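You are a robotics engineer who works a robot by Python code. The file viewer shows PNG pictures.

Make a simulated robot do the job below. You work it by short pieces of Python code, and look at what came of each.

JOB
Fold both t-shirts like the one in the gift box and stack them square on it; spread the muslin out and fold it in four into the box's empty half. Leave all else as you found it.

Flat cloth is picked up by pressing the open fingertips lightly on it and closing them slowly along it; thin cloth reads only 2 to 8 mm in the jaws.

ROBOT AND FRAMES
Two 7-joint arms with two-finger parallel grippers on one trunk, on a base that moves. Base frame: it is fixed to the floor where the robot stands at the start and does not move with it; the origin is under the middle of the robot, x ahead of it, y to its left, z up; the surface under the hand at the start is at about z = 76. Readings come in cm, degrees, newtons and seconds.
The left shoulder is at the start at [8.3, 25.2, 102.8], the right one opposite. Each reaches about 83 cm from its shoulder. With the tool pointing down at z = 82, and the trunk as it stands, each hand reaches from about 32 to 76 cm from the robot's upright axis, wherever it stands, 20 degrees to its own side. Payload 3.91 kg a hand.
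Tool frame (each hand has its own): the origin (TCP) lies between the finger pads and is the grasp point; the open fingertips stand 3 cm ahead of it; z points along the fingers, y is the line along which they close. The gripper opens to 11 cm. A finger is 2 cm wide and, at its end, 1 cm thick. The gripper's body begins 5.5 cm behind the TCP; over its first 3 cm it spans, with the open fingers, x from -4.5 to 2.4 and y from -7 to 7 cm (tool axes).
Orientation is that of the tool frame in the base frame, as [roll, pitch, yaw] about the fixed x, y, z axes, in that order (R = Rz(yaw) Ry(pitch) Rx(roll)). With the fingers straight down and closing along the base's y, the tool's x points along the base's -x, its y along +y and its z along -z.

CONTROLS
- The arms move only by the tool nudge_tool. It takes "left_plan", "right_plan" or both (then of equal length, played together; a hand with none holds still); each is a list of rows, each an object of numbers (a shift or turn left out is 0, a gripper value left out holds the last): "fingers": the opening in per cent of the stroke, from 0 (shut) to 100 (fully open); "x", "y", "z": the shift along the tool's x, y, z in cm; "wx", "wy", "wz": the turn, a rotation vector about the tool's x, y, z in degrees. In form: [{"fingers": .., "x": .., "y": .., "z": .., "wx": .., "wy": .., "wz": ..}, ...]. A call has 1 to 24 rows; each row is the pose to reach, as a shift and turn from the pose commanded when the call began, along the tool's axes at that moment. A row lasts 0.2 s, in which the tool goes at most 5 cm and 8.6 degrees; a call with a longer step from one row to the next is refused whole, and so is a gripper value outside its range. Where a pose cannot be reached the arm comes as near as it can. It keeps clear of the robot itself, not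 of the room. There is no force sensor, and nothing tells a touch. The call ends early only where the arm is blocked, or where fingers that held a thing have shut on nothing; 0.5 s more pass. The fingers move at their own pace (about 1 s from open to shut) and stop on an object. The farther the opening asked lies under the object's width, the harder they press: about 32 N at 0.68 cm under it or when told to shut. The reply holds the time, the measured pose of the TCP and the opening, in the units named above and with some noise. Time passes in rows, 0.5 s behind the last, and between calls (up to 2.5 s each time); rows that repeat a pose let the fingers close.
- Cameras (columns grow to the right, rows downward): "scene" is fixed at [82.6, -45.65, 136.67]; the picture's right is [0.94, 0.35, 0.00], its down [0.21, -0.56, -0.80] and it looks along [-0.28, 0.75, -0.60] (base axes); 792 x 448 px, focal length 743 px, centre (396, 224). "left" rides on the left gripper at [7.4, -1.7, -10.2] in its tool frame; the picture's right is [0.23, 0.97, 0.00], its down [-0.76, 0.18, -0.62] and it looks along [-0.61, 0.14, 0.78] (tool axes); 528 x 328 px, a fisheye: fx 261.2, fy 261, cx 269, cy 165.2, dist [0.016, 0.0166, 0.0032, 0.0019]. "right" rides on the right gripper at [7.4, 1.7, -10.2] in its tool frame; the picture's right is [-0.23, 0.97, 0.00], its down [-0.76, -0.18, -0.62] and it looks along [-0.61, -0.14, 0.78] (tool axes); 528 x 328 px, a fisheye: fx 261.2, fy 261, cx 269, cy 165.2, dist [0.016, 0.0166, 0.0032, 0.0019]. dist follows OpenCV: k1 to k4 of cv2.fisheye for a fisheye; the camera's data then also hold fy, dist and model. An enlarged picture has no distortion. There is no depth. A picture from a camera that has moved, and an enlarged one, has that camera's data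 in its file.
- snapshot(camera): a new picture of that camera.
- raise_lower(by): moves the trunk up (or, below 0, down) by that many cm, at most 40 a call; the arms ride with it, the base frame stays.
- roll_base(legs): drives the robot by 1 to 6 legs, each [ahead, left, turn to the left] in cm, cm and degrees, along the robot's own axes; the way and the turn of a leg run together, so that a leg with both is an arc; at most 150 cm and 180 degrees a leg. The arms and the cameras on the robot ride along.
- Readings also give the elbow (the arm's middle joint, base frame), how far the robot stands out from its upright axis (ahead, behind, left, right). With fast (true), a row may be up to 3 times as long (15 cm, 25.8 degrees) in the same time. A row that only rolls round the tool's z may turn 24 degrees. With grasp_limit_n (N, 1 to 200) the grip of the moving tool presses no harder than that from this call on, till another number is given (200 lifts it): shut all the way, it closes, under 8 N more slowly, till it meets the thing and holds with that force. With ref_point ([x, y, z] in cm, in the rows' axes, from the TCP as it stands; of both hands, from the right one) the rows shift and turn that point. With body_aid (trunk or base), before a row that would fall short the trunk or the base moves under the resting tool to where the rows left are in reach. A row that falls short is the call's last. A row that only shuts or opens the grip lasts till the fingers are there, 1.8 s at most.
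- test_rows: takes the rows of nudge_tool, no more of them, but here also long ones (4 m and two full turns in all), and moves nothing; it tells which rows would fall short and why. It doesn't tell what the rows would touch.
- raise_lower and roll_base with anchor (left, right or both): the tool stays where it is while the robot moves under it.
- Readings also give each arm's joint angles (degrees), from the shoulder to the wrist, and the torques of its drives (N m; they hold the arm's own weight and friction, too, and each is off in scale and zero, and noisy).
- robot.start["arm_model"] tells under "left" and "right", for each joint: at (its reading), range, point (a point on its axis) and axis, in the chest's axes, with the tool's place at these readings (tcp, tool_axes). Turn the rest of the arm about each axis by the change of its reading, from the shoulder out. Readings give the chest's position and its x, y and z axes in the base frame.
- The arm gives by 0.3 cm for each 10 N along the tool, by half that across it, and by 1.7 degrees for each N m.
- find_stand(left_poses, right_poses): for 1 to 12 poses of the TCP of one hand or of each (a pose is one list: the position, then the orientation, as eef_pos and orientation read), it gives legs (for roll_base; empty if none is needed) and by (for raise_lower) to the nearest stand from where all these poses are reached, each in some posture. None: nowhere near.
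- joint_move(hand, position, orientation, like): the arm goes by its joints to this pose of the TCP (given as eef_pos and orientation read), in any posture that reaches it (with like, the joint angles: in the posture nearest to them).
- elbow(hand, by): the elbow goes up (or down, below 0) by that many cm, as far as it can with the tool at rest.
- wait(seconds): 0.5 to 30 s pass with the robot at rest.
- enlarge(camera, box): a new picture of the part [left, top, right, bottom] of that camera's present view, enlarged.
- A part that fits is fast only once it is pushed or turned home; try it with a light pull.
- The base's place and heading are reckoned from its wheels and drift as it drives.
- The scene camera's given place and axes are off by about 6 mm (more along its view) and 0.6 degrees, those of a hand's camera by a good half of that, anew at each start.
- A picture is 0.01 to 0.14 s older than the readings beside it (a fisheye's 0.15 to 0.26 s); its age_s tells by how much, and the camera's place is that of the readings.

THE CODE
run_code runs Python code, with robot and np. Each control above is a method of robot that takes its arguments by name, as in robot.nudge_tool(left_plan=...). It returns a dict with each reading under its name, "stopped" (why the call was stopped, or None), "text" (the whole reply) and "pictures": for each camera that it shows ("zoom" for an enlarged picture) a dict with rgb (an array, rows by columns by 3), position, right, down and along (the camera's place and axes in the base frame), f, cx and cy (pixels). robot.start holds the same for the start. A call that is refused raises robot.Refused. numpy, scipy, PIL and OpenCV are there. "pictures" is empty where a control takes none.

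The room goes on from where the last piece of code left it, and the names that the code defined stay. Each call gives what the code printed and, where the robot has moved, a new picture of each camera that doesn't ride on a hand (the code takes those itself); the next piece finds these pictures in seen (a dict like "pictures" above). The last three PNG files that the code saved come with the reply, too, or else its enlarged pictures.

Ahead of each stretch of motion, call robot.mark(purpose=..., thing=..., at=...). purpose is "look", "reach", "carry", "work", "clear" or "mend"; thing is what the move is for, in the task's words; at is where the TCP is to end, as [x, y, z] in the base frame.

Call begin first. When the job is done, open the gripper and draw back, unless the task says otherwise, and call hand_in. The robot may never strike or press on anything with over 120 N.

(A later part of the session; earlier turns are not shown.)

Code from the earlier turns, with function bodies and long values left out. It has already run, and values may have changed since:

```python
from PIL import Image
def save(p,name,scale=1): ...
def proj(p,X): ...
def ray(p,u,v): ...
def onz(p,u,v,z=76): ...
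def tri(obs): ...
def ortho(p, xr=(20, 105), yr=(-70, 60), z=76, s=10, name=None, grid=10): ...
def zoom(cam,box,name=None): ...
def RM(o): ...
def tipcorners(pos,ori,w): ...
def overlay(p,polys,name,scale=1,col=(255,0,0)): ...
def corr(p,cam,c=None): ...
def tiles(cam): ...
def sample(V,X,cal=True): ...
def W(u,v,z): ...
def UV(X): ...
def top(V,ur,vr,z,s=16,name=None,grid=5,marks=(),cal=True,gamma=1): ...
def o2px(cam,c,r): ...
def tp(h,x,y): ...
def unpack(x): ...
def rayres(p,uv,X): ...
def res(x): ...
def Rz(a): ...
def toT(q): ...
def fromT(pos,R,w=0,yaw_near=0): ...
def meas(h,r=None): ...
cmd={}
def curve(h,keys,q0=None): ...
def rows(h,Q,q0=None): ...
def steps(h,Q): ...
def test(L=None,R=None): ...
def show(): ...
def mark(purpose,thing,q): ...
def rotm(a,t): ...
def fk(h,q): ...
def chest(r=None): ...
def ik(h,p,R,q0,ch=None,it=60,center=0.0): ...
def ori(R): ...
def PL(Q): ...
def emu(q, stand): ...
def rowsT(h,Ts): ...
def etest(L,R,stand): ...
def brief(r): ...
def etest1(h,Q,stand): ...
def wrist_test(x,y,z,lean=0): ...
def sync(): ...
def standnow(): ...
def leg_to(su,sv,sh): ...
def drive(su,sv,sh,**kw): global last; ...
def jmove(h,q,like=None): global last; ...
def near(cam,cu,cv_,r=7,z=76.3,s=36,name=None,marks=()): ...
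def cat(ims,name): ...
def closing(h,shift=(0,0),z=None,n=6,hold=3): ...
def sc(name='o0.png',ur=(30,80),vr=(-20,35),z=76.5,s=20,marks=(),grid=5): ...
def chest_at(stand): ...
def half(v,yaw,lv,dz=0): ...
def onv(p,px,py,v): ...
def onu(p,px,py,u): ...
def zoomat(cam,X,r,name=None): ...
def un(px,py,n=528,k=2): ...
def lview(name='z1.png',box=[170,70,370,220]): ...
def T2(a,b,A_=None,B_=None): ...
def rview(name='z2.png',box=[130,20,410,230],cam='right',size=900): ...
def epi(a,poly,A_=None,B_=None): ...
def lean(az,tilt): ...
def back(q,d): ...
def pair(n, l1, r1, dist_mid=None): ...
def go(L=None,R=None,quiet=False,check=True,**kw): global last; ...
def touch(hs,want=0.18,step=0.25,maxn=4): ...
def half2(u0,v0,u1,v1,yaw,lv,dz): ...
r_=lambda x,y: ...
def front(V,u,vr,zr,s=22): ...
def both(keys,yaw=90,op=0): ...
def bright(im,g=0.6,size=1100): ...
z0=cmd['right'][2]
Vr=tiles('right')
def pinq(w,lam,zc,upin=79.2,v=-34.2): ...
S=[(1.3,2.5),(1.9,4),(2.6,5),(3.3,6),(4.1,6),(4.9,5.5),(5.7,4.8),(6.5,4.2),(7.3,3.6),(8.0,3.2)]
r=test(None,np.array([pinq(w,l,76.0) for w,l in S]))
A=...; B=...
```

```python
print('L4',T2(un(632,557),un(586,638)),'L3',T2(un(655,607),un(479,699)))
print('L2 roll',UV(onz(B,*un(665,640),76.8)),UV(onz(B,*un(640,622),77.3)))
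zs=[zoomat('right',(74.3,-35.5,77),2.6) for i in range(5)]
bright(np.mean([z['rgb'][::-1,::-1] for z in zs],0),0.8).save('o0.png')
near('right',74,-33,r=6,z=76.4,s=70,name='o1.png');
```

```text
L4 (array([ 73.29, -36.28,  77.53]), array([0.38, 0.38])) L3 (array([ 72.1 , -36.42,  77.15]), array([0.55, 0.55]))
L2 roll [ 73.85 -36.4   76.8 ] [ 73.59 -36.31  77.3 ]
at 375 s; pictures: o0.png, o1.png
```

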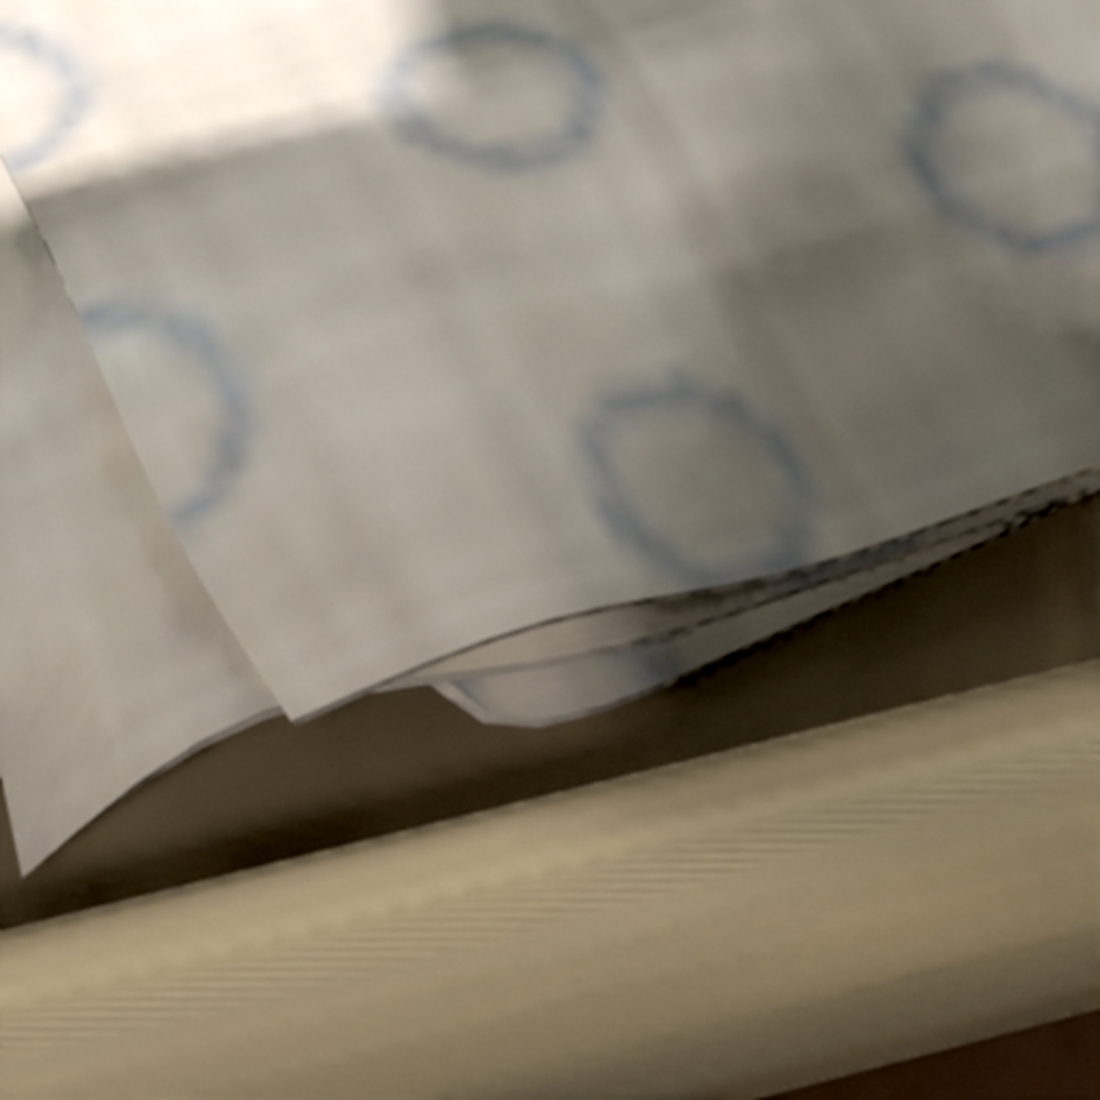

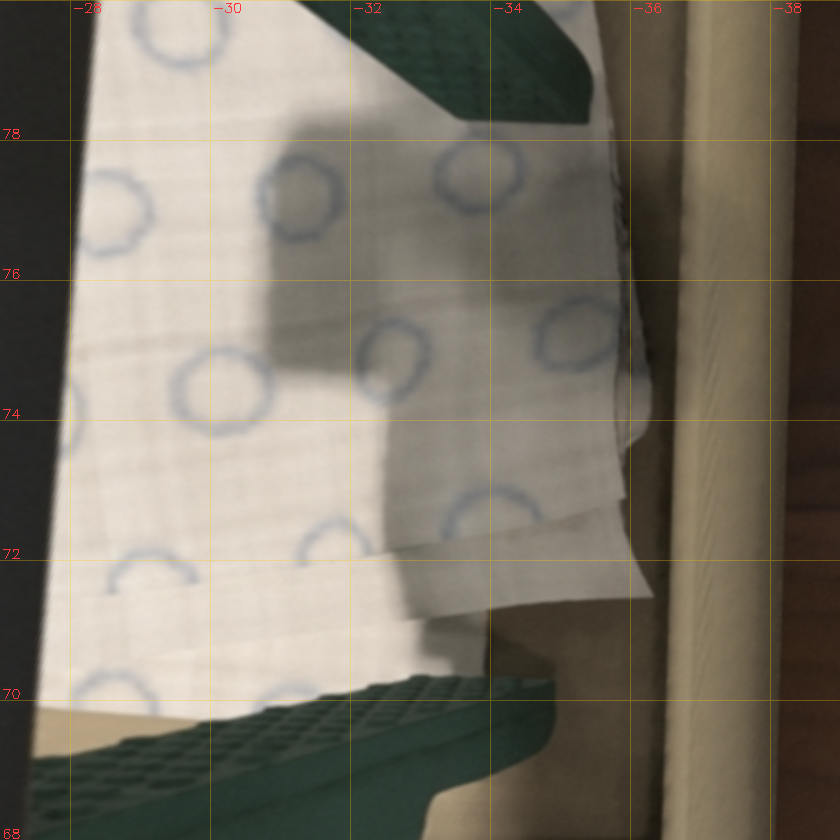

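```python
mark('mend','muslin, lowest corner',[71,-33,76,88,-1,0,2.2])
q=cmd['right'].copy(); q1=q.copy(); q1[0]+=1.1
go(R=[(3,q1),(5,[74.8,-34,79.5,88,2,0,7]),(10,[71.2,-33,79,88,0,0,2.3])])
near('right',71.5,-33,r=5,z=76.2,s=80,name='o1.png')
A=zoomat('left',(68,-32,82),8); bright(A['rgb'][::-1,::-1],0.9,1056).save('o0.png')
```

```text
left at [ 54.    27.01  91.97 -19.68   0.17   8.22   3.56] err [-0.    0.01 -0.03  0.32  0.17  0.22]
    q [132.7, 64.2, -105.6, 119.1, 99.7, -78.5, 33.3] tau [12.87, -2.21, 6.91, 0.03, 0.31, -0.18, -0.1] elbow [ 33.53  53.05 116.18]
right at [ 71.18 -32.98  78.96  88.1    0.1   -0.1    2.32] err [-0.02  0.02 -0.04  0.1   0.1  -0.1 ]
    q [110.2, 40.4, -98.1, 69.8, 89.2, -75.9, -58.1] tau [19.57, 0.43, 8.25, -1.01, -0.01, -0.26, -0.04] elbow [ 44.01 -45.3  108.49]
t 377.4 chest [15.05, 1.84, 113.48] base [10.48, 1.01, 10.4]
at 377 s; pictures: scene, o1.png, o0.png
```

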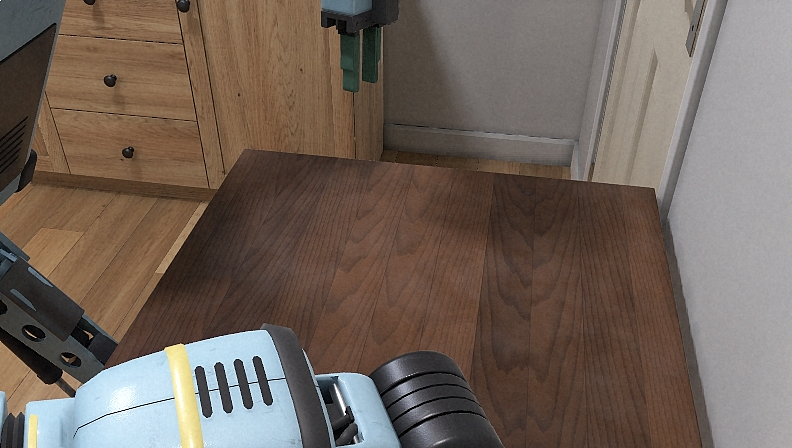

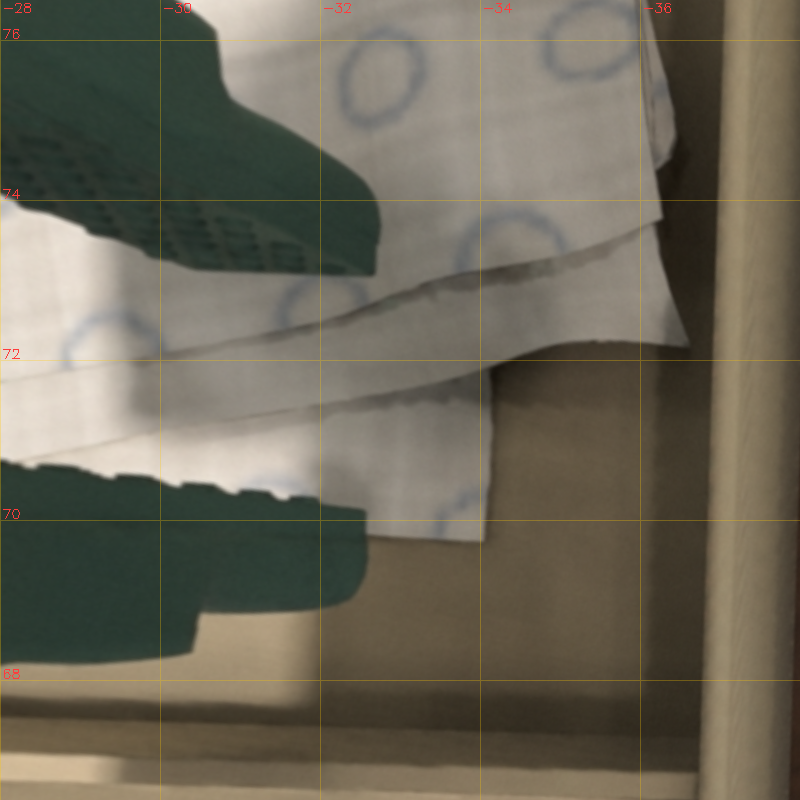

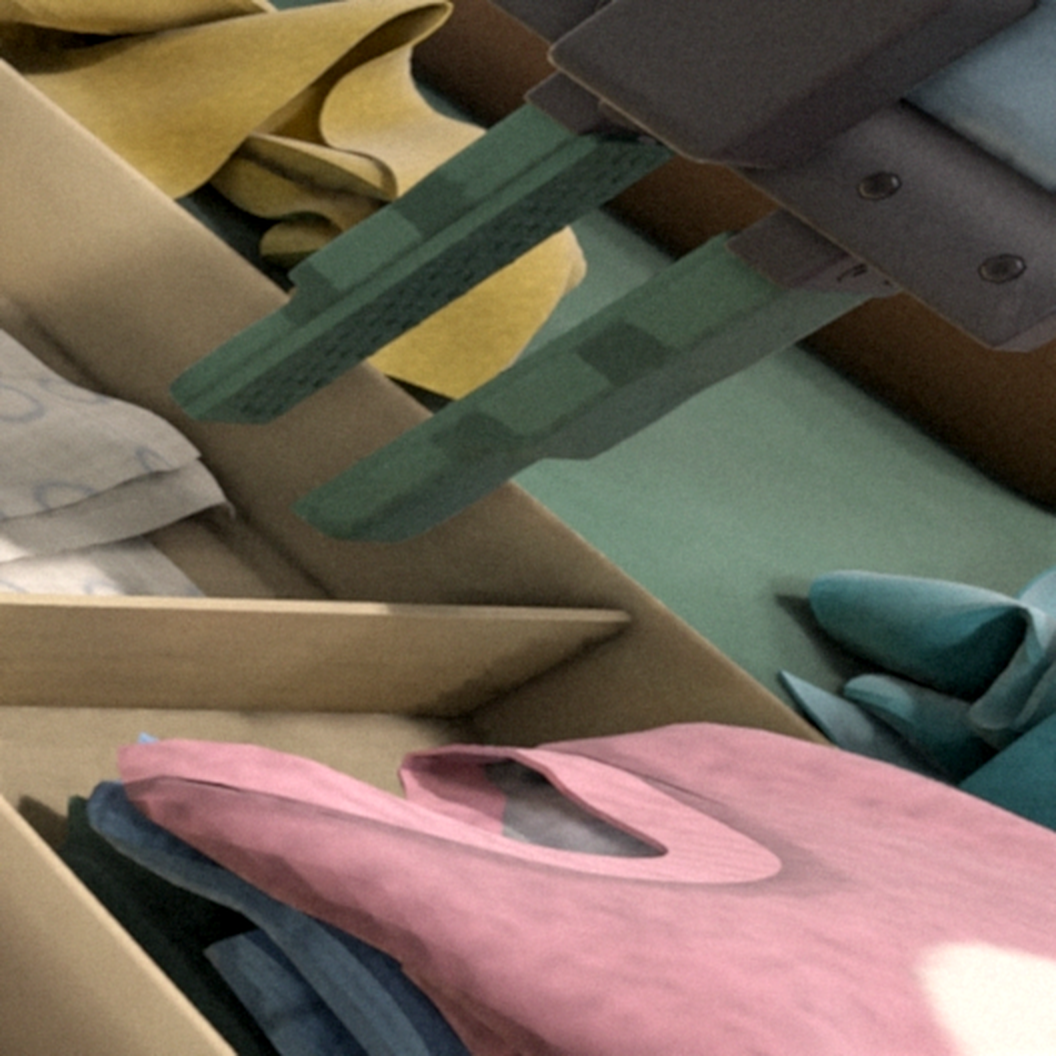

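```python
go(R=[(4,[70.35,-33.1,76.15,88,-2,0,2.1])],quiet=True)
touch(['right'],step=0.2,maxn=3)
q=cmd['right'].copy(); Q=[]
for w in (1.75,1.4,0,0,0):
    a=q.copy(); a[6]=w; a[0]+=0.85*(1-w/2.1); Q.append(a)
go(R=np.array(Q))
B=zoomat('right',(71.5,-33.5,77),4.5); bright(B['rgb'][::-1,::-1],0.9,1056).save('o1.png')
```

```text
{'right': (np.float64(76.05), np.float64(0.1))}
left at [ 53.97  27.    91.97 -19.68   0.17   8.22   3.56] err [-0.03  0.   -0.03  0.32  0.17  0.22]
    q [132.7, 64.2, -105.6, 119.1, 99.7, -78.5, 33.3] tau [13.09, -2.5, 7.34, -0.36, 0.33, -0.17, -0.13] elbow [ 33.53  53.05 116.18]
right at [ 71.14 -33.11  76.05  88.    -2.1   -0.03   0.  ] err [-0.06 -0.01  0.1  -0.   -0.1  -0.03]
    q [107.0, 40.8, -98.0, 70.3, 86.2, -71.3, -57.1] tau [18.25, 0.96, 6.58, -0.93, -0.13, 0.15, 0.02] elbow [ 43.57 -45.53 107.11]
t 380.1 chest [15.02, 1.84, 113.48] base [10.48, 1.01, 10.4]
at 380 s; pictures: scene, o1.png
```

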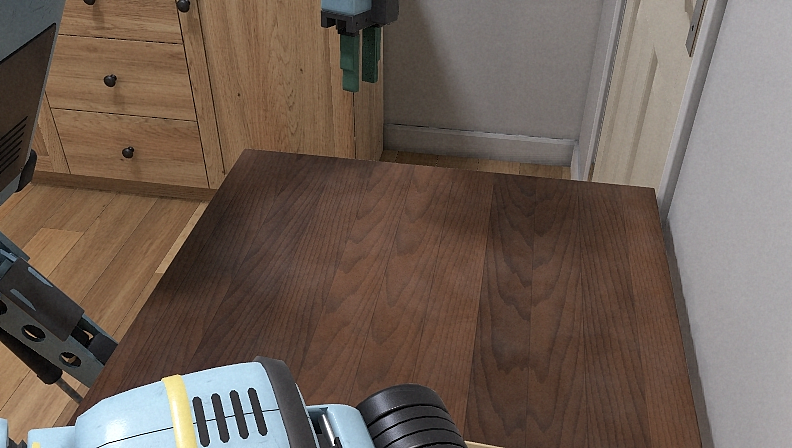

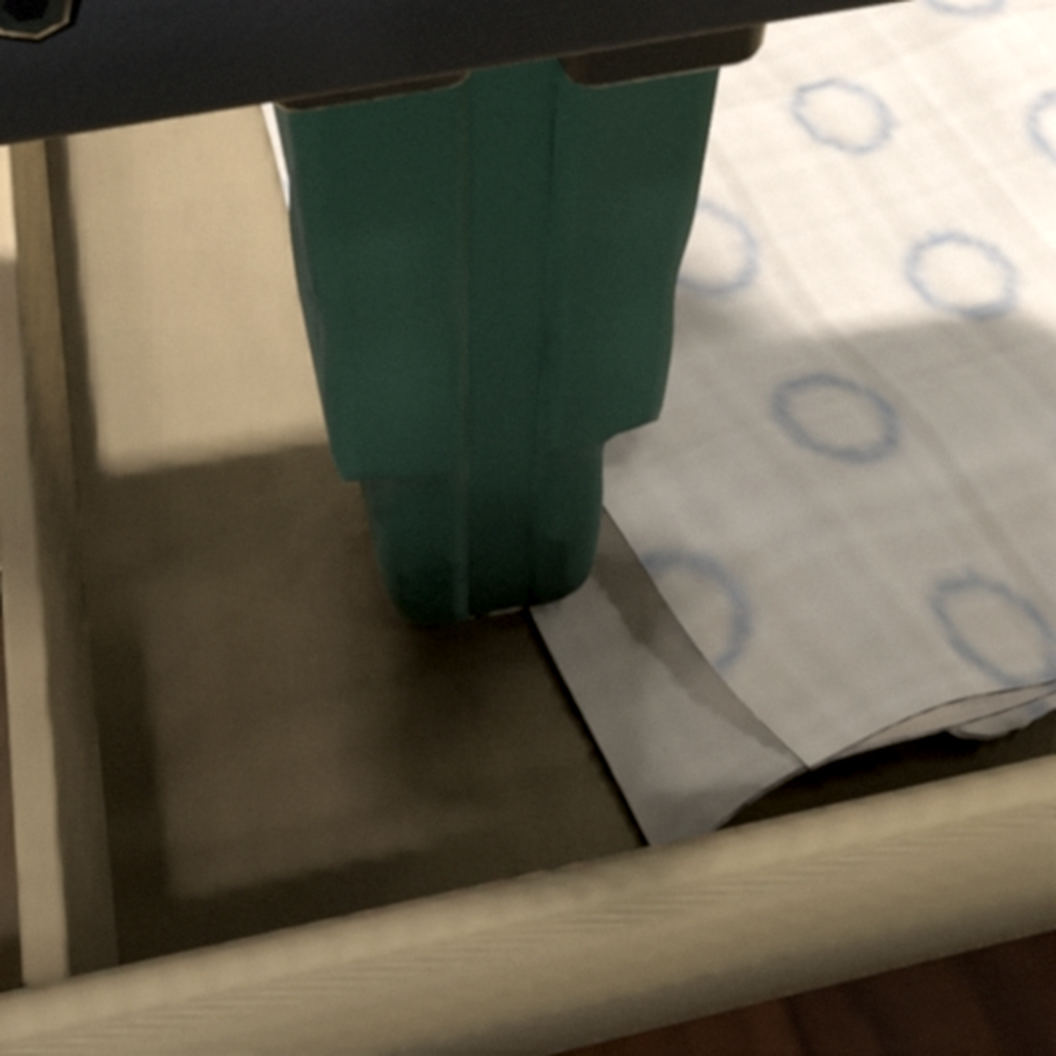

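```python
go(R=[(2,[71.0,-33.1,77.6,88,-2,0,0]),(5,[70.6,-31,81,88,0,0,3])])
near('right',72.5,-32,r=6,z=76.2,s=75,name='o1.png')
A=zoomat('left',(74,-32,77.5),7.5); bright(A['rgb'][::-1,::-1],0.9,1056).save('o0.png')
```

```text
left at [ 54.    27.02  91.96 -19.68   0.17   8.22   3.56] err [-0.    0.02 -0.04  0.32  0.17  0.22]
    q [132.8, 64.2, -105.6, 119.1, 99.7, -78.5, 33.3] tau [13.56, -2.63, 7.3, 0.16, 0.3, -0.21, -0.1] elbow [ 33.53  53.05 116.18]
right at [ 70.59 -30.93  81.    88.     0.01   0.2    3.05] err [-0.01  0.07  0.    0.    0.01  0.2 ]
    q [112.3, 40.4, -97.8, 74.2, 88.9, -78.0, -53.6] tau [19.81, 0.19, 7.75, -1.45, 0.05, -0.14, 0.0] elbow [ 44.1  -45.31 109.5 ]
t 381.6 chest [15.06, 1.86, 113.47] base [10.48, 1.01, 10.4]
at 382 s; pictures: scene, o1.png, o0.png
```

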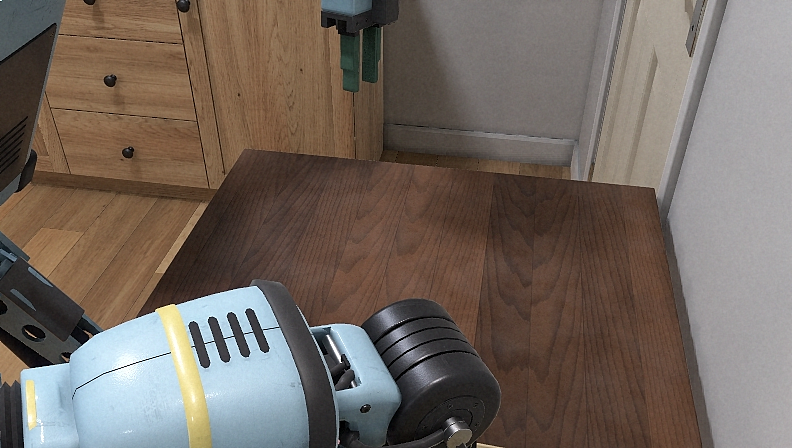

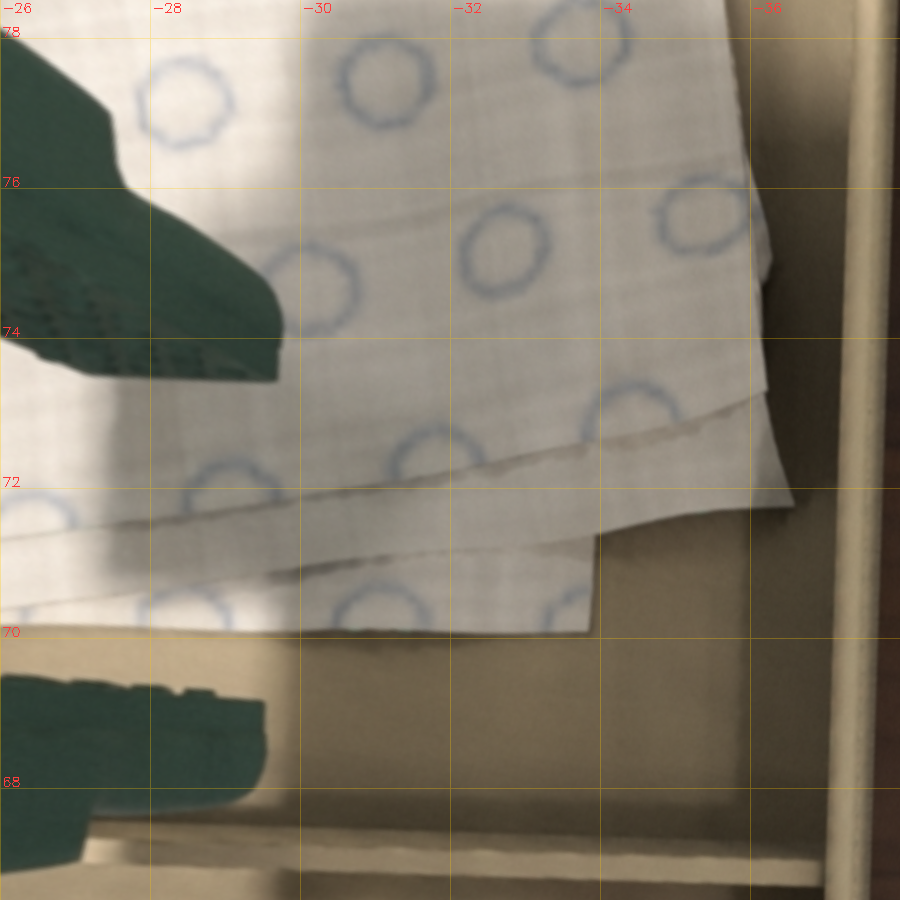

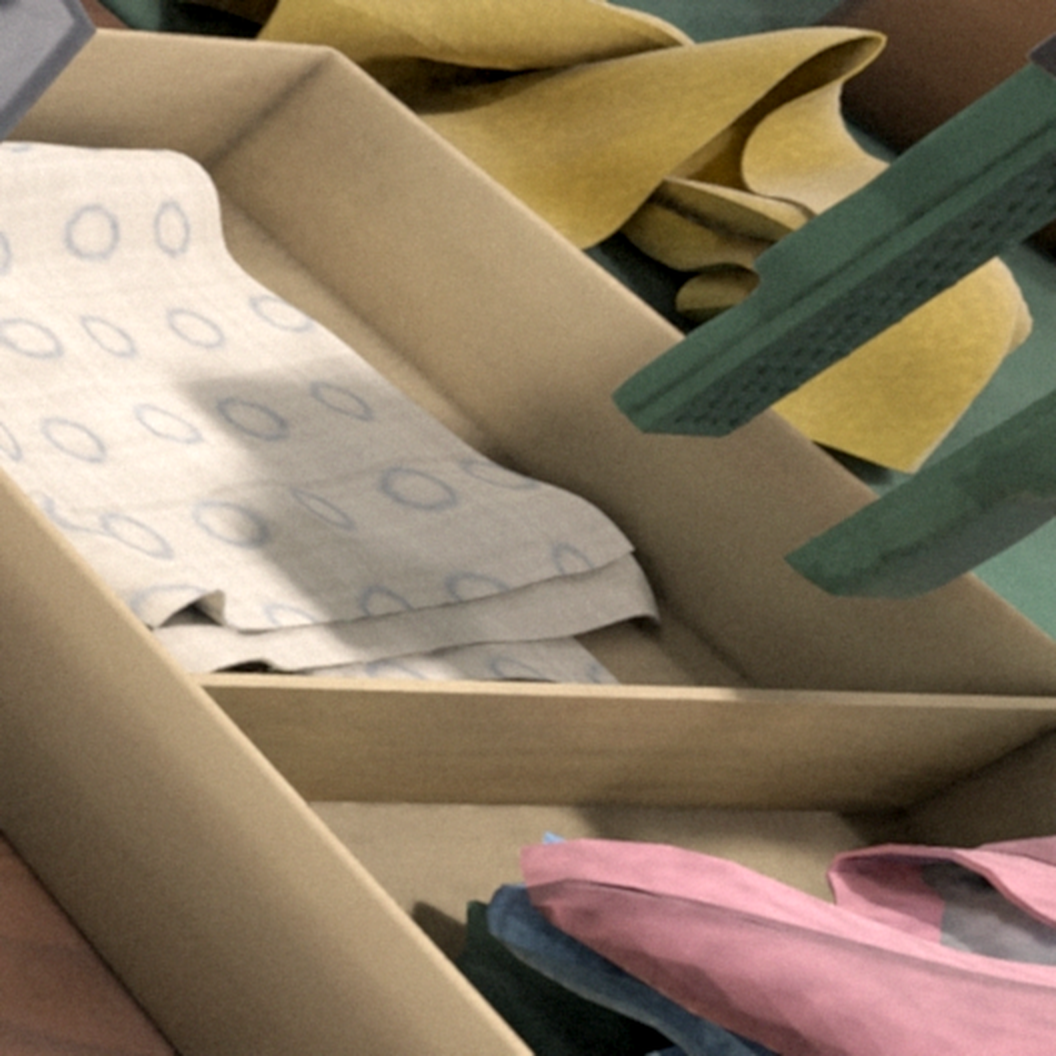

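```python
mark('mend','muslin, one corner',[72.6,-35.5,76,88,2,0,0])
go(R=[(3,[71.7,-35.2,79.5,88,2,0,2]),(6,[71.85,-35.45,76.2,88,2,0,1.9])],quiet=True)
touch(['right'],step=0.2,maxn=3)
B=zoomat('right',(72,-35,76.7),3.5); bright(B['rgb'][::-1,::-1],0.9,900).save('o0.png')
A=zoomat('left',(72,-35,77.5),4); bright(A['rgb'][::-1,::-1],0.9,900).save('o1.png')
```

```text
{'right': (np.float64(76.2), np.float64(0.2))}
at 384 s; pictures: scene, o0.png, o1.png
```

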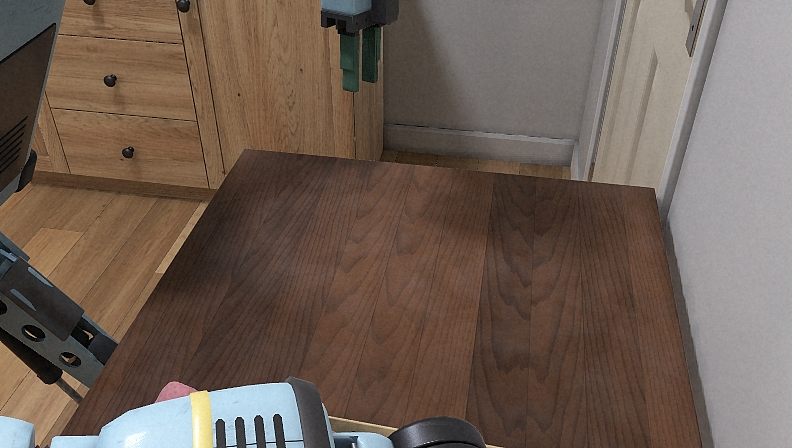

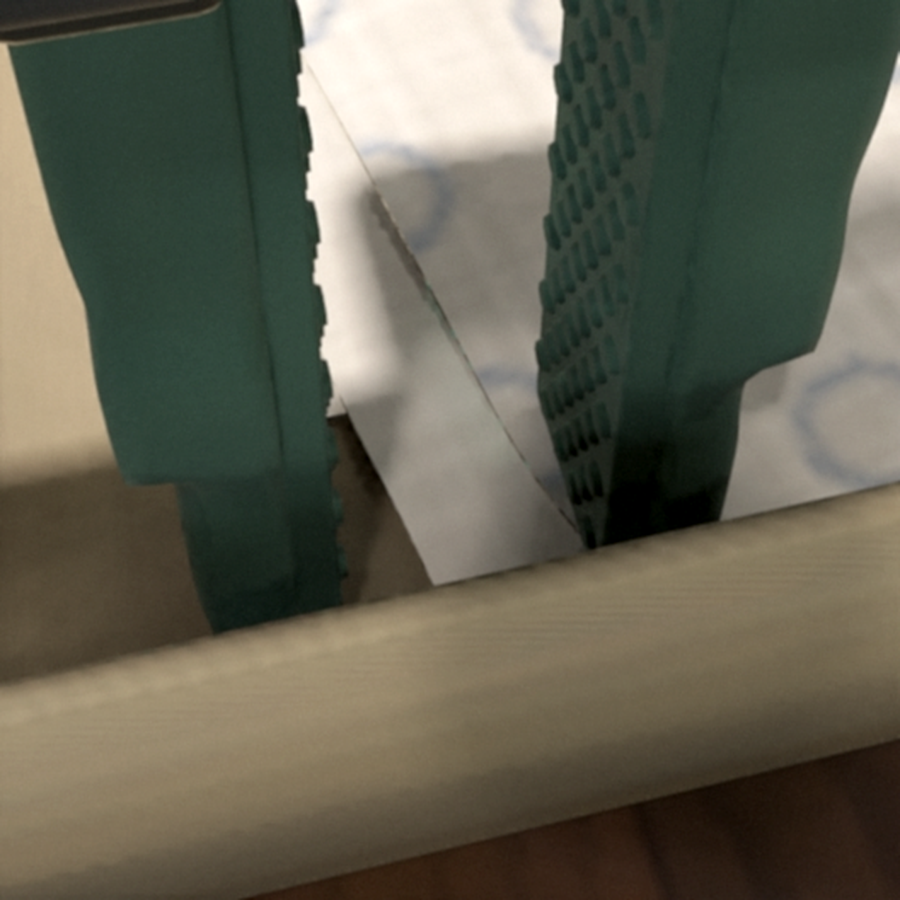

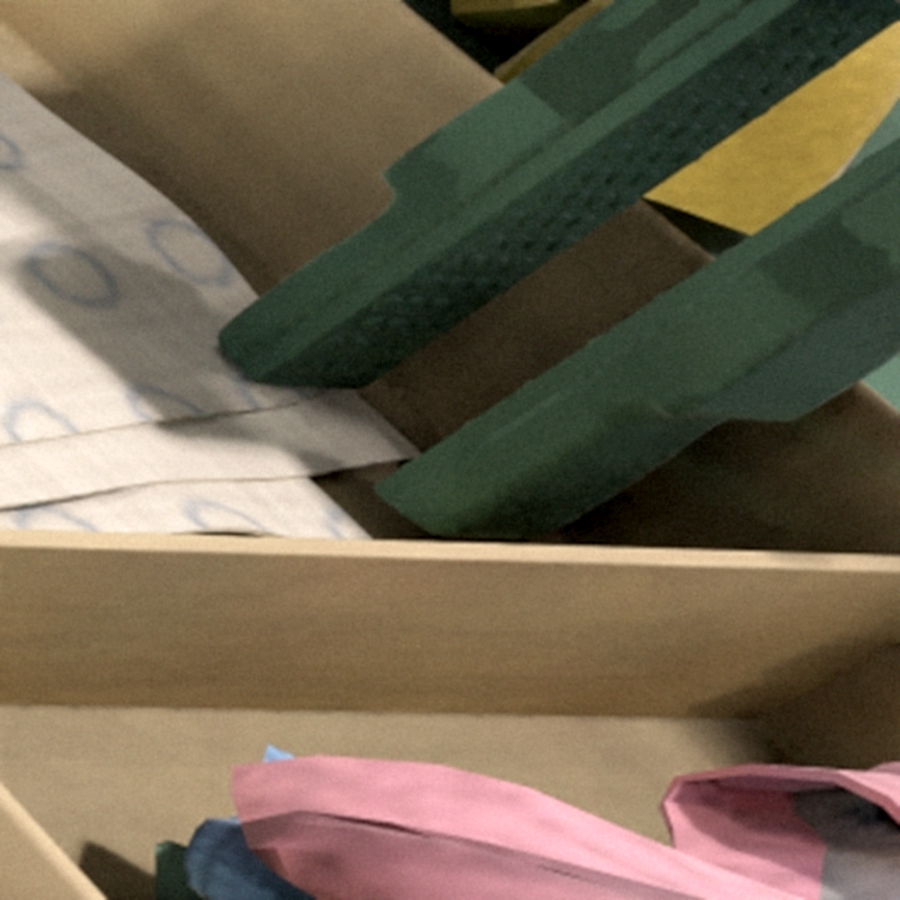

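```python
q=cmd['right'].copy(); q[4]=-1.5; q[2]-=0.15; Q=[q.copy()]
for w in (1.55,1.25,0,0,0):
    a=q.copy(); a[6]=w; a[0]+=0.75*(1-w/1.9); Q.append(a)
go(R=np.array(Q))
B=zoomat('right',(72,-35,76.7),3.5); bright(B['rgb'][::-1,::-1],0.9,900).save('o0.png')
```

```text
left at [ 53.95  27.    91.98 -19.68   0.08   8.25   3.56] err [-0.05  0.   -0.02  0.32  0.08  0.25]
    q [132.7, 64.2, -105.7, 119.1, 99.6, -78.5, 33.3] tau [13.29, -2.58, 7.26, -0.6, 0.34, -0.18, -0.09] elbow [ 33.53  53.05 116.18]
right at [ 72.55 -35.45  76.11  88.1   -1.51  -0.15   0.  ] err [-0.05 -0.    0.26  0.1  -0.01 -0.15]
    q [107.0, 39.4, -97.8, 62.9, 88.7, -71.8, -63.7] tau [17.74, 0.84, 5.53, -1.09, -0.28, 0.17, 0.08] elbow [ 43.99 -44.88 107.  ]
t 384.9 chest [14.99, 1.83, 113.49] base [10.47, 1.01, 10.4]
at 385 s; pictures: scene, o0.png
```

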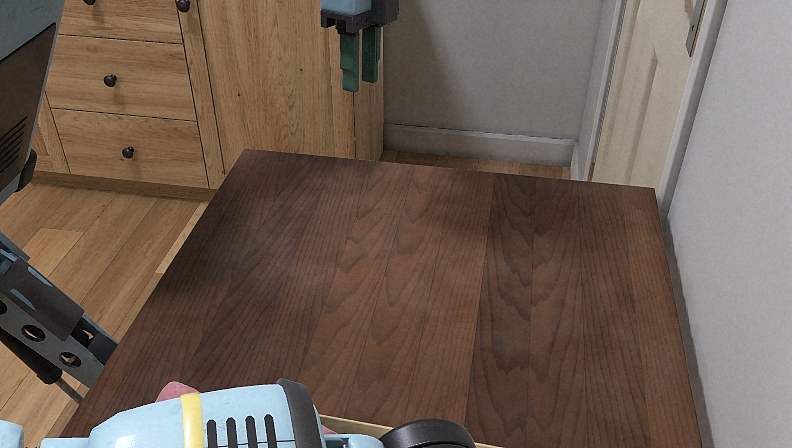

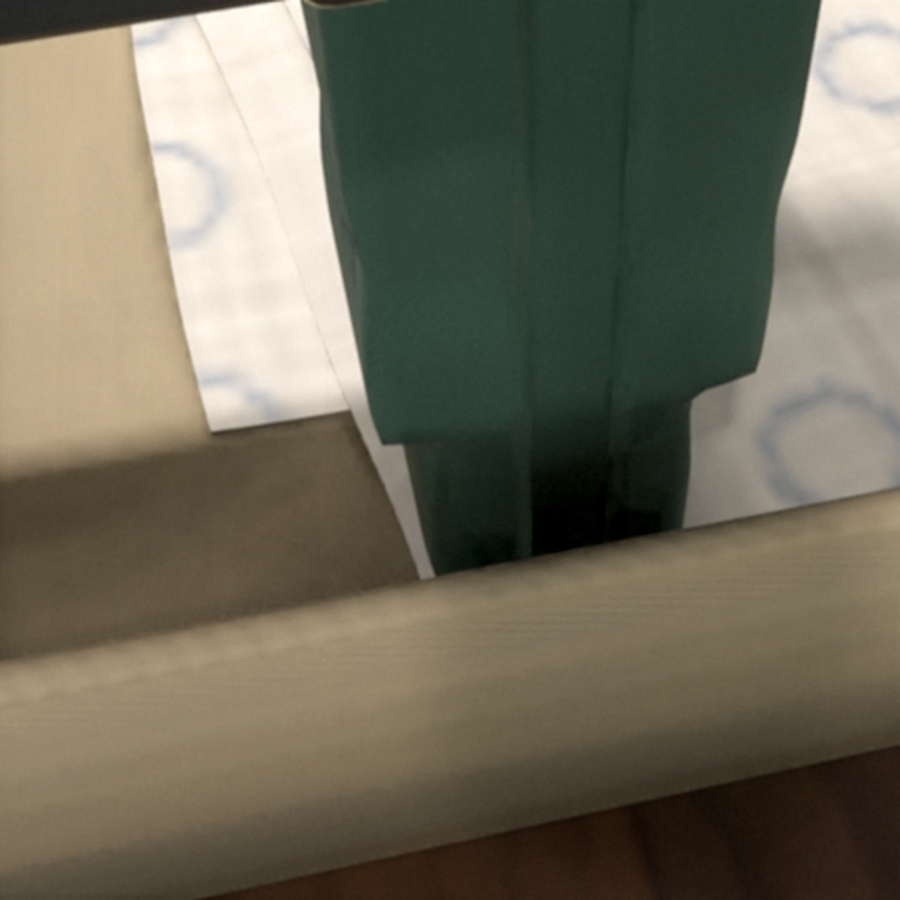

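```python
go(R=[(2,[72.55,-35.45,77.8,88,-3,0,0]),(4,[72.55,-35.45,78.6,88,-6,0,3.6]),(7,[72.55,-35.45,76.3,88,-6,0,3.6])],quiet=True)
touch(['right'],step=0.2,maxn=3)
go(R=closing('right',shift=(1.3,0)))
B=zoomat('right',(73,-35,76.7),4); bright(B['rgb'][::-1,::-1],0.9,900).save('o0.png')
A=zoomat('left',(70,-33,80),8); bright(A['rgb'][::-1,::-1],0.9,900).save('o1.png')
```

```text
{'right': (np.float64(76.17), np.float64(0.27))}
left at [ 53.95  27.    91.98 -19.68   0.08   8.25   3.56] err [-0.05  0.   -0.02  0.32  0.08  0.25]
    q [132.7, 64.2, -105.7, 119.1, 99.6, -78.5, 33.3] tau [13.18, -2.21, 7.21, -0.22, 0.31, -0.12, -0.12] elbow [ 33.53  53.05 116.18]
right at [ 73.82 -35.32  76.17  88.19  -6.4    0.     0.59] err [-0.03  0.13  0.27  0.19 -0.4   0.  ]
    q [106.2, 40.6, -96.4, 65.3, 84.6, -67.9, -61.5] tau [17.23, 1.47, 6.03, -1.01, -0.18, 0.22, 0.13] elbow [ 43.56 -45.43 106.8 ]
t 389.4 chest [14.97, 1.84, 113.5] base [10.48, 1.01, 10.4]
at 389 s; pictures: scene, o0.png, o1.png
```

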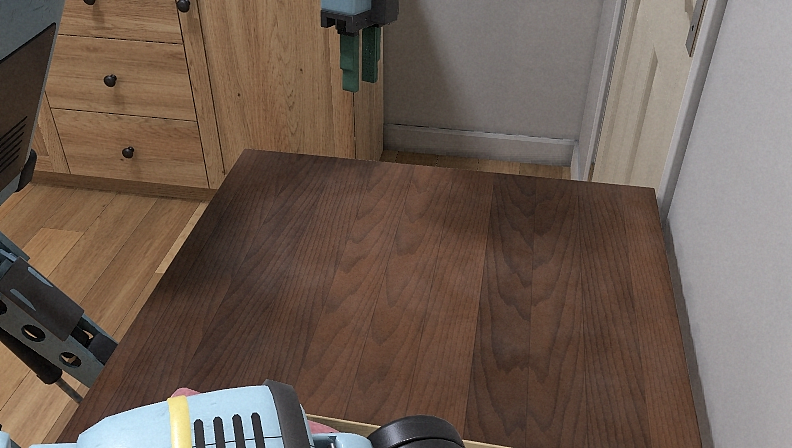

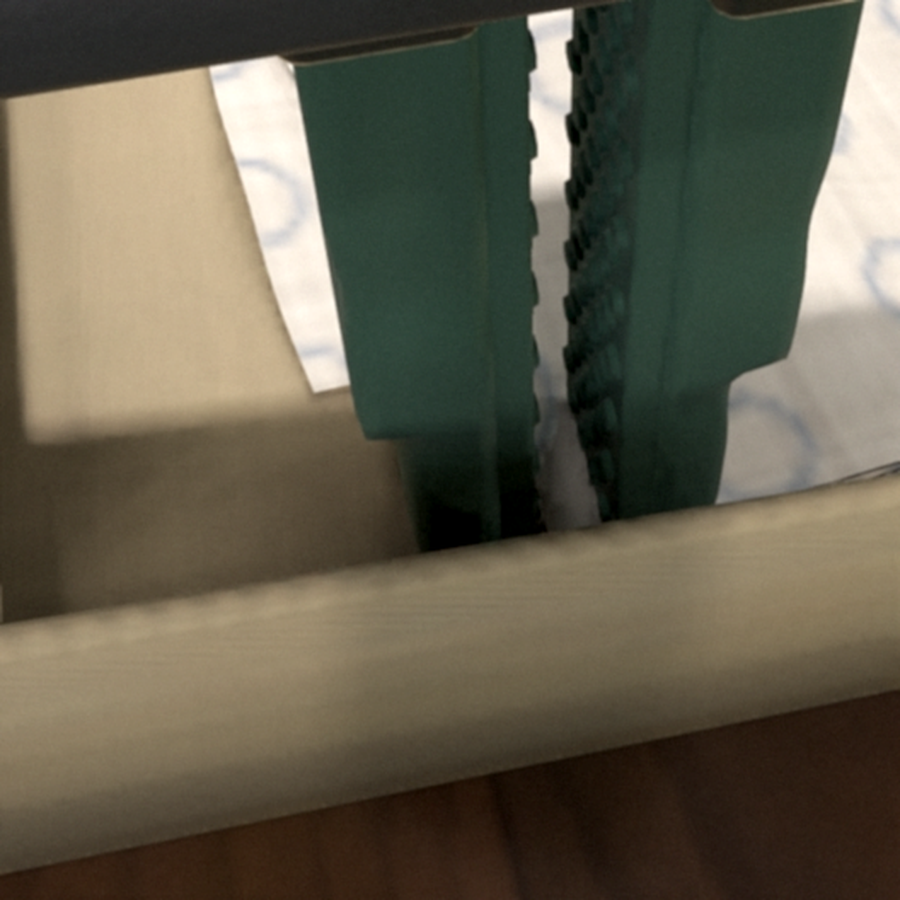

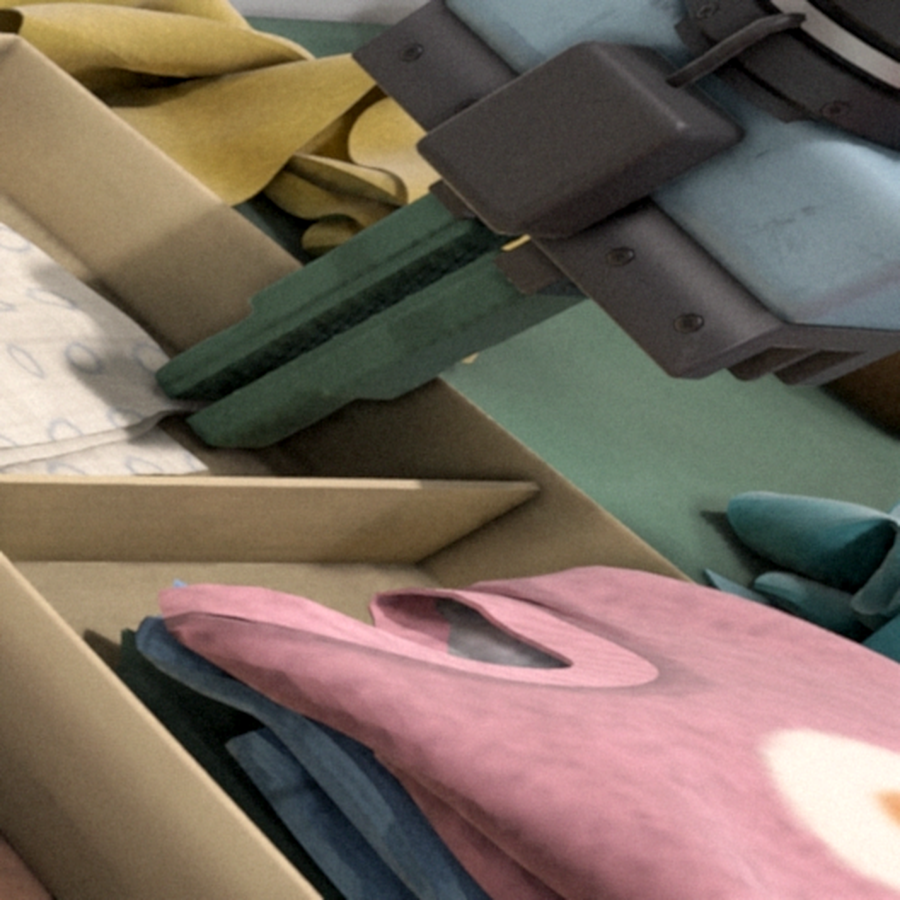

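```python
mark('mend','muslin, out of the box',[77,-26,96,88,-12,0,0])
go(R=[(3,[74.3,-34,81,88,-6,0,0]),(9,[77,-27,95,88,-12,0,0])])
p=robot.snapshot(camera='right')['pictures']['right']; Image.fromarray(p['rgb'][::-1,::-1]).resize((1320,820),Image.LANCZOS).save('o0.png')
A=zoomat('left',(76,-28,85),12); bright(A['rgb'][::-1,::-1],0.9,1056).save('o1.png')
```

```text
left at [ 54.    27.    91.96 -19.68   0.17   8.22   3.56] err [-0.   -0.   -0.04  0.32  0.17  0.22]
    q [132.6, 64.2, -105.7, 119.1, 99.6, -78.4, 33.3] tau [13.26, -2.61, 6.87, -0.09, 0.36, -0.15, -0.09] elbow [ 33.53  53.05 116.18]
right at [ 77.03 -26.98  95.04  87.96 -11.91   0.02   0.19] err [ 0.03  0.02  0.04 -0.04  0.09  0.02]
    q [124.2, 34.8, -94.3, 70.6, 88.2, -81.6, -51.7] tau [21.22, -0.39, 8.43, -1.2, -0.1, 0.07, 0.08] elbow [ 45.84 -42.56 115.61]
t 391.6 chest [15.03, 1.84, 113.52] base [10.48, 1.01, 10.4]
at 392 s; pictures: scene, o0.png, o1.png
```

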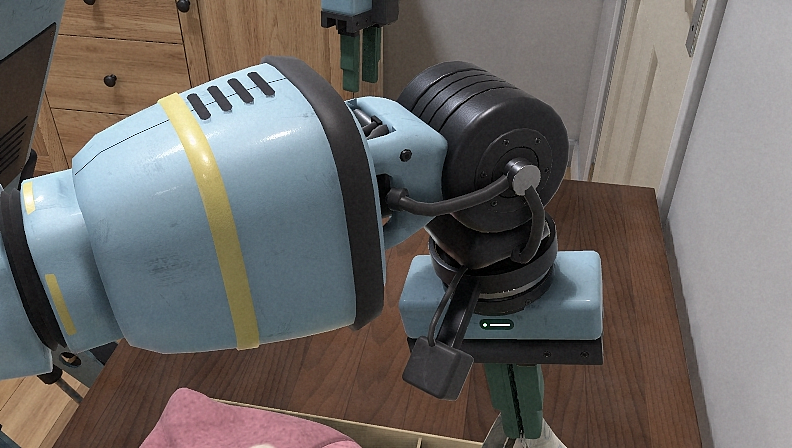

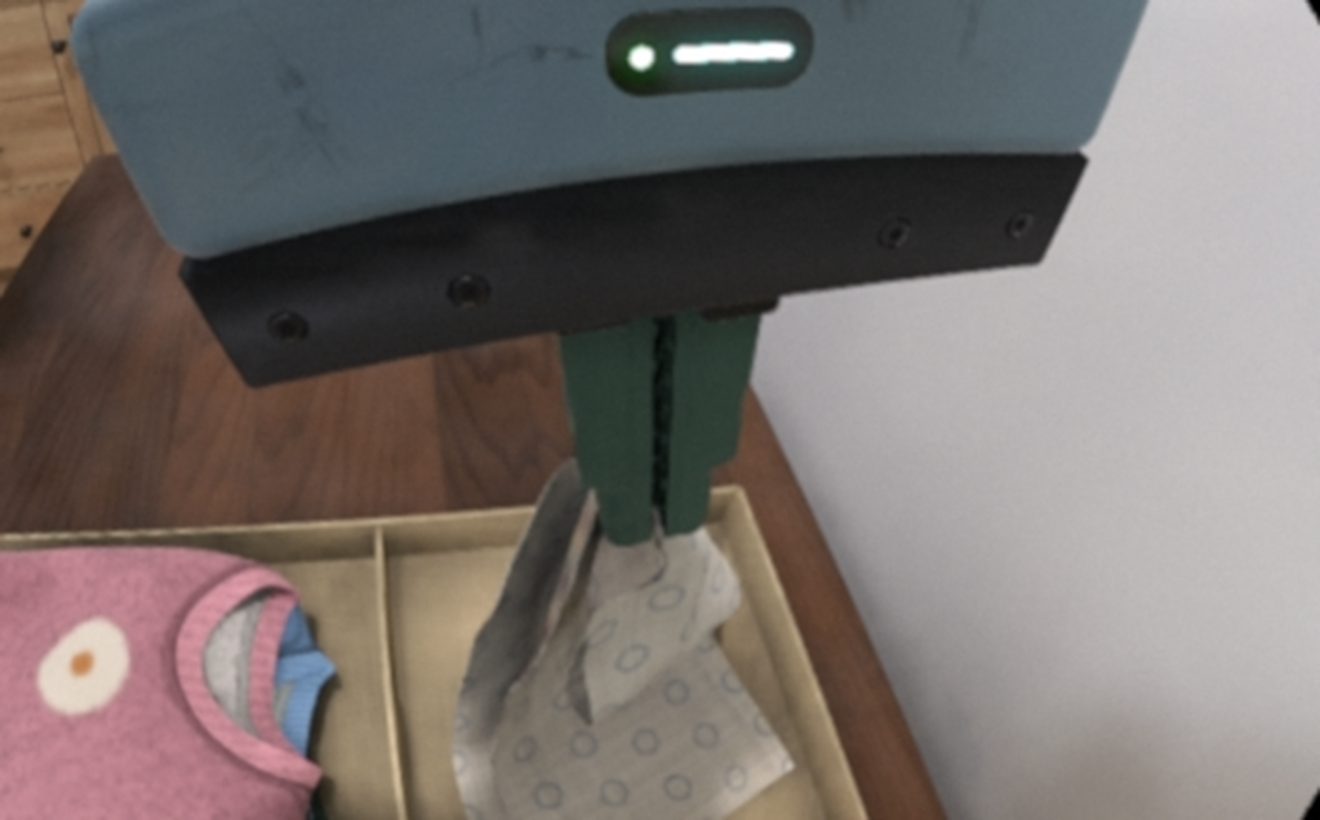

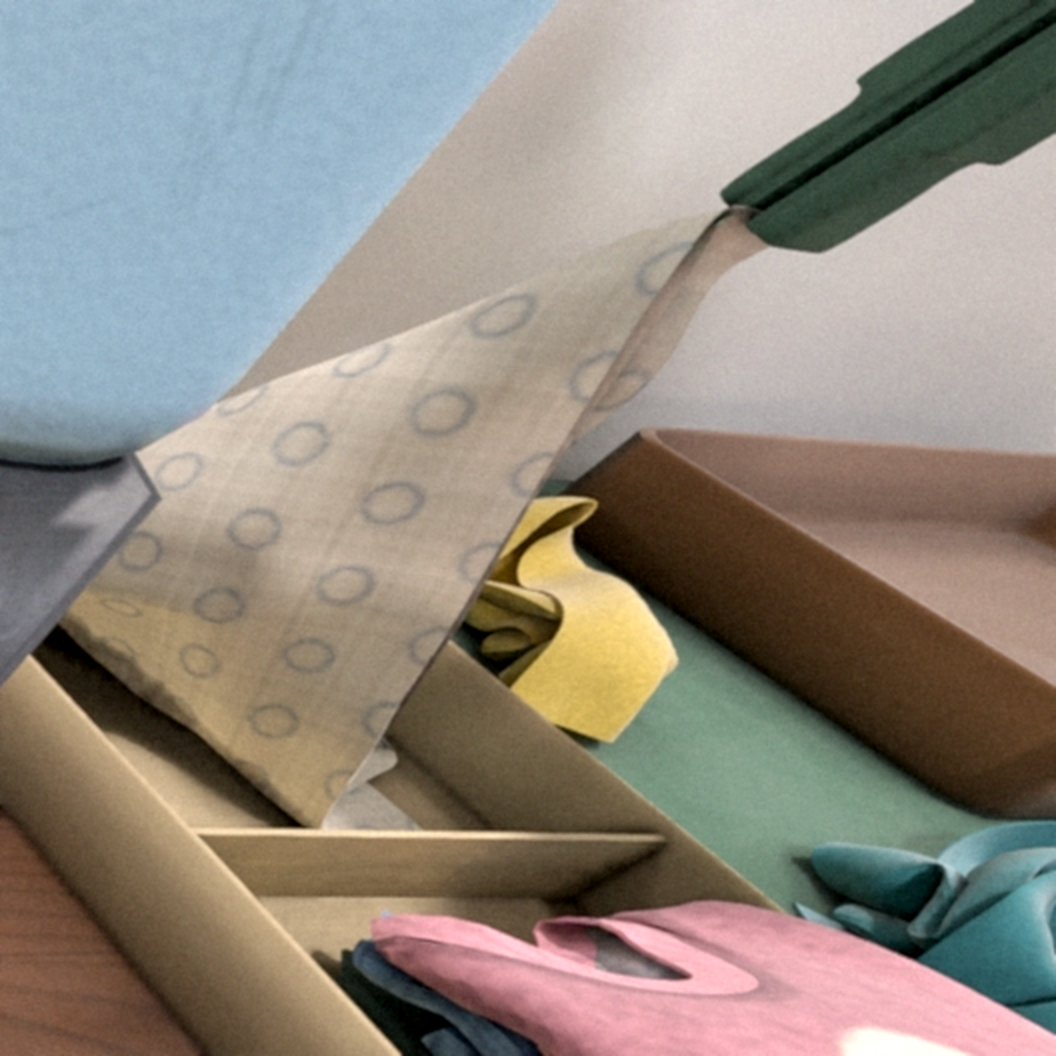

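```python
mark('mend','muslin, out of the box',[64,8,113,88,-20,-5,0])
go(R=[(6,[77,-25,114,88,-25,0,0]),(10,[75,-14,118,88,-28,-3,0]),(18,[64,8,115,88,-22,-8,0])])
A=zoomat('left',(64,8,90),18); bright(A['rgb'][::-1,::-1],0.9,1056).save('o1.png')
zoomat('scene',(64,8,92),17,'o0.png')
p=robot.snapshot(camera='right')['pictures']['right']; Image.fromarray(p['rgb'][::-1,::-1]).resize((1320,820),Image.LANCZOS).save('o2.png')
```

```text
left at [ 53.98  26.99  91.97 -19.68   0.17   8.22   3.56] err [-0.02 -0.01 -0.03  0.32  0.17  0.22]
    q [132.7, 64.2, -105.6, 119.1, 99.7, -78.5, 33.3] tau [13.15, -1.78, 6.82, -0.17, 0.33, -0.08, -0.08] elbow [ 33.53  53.05 116.18]
right at [ 63.96   8.09 114.99  87.94 -22.13  -7.92   0.19] err [-0.04  0.09 -0.01 -0.06 -0.13  0.08]
    q [143.4, 0.6, -83.5, 74.3, 93.5, -89.7, -12.1] tau [17.38, 3.64, 7.47, -4.04, -0.41, 0.25, 0.02] elbow [ 46.87 -23.35 127.31]
t 396.3 chest [15.03, 1.83, 113.48] base [10.48, 1.01, 10.4]
at 398 s; pictures: scene, o1.png, o0.png, o2.png
```

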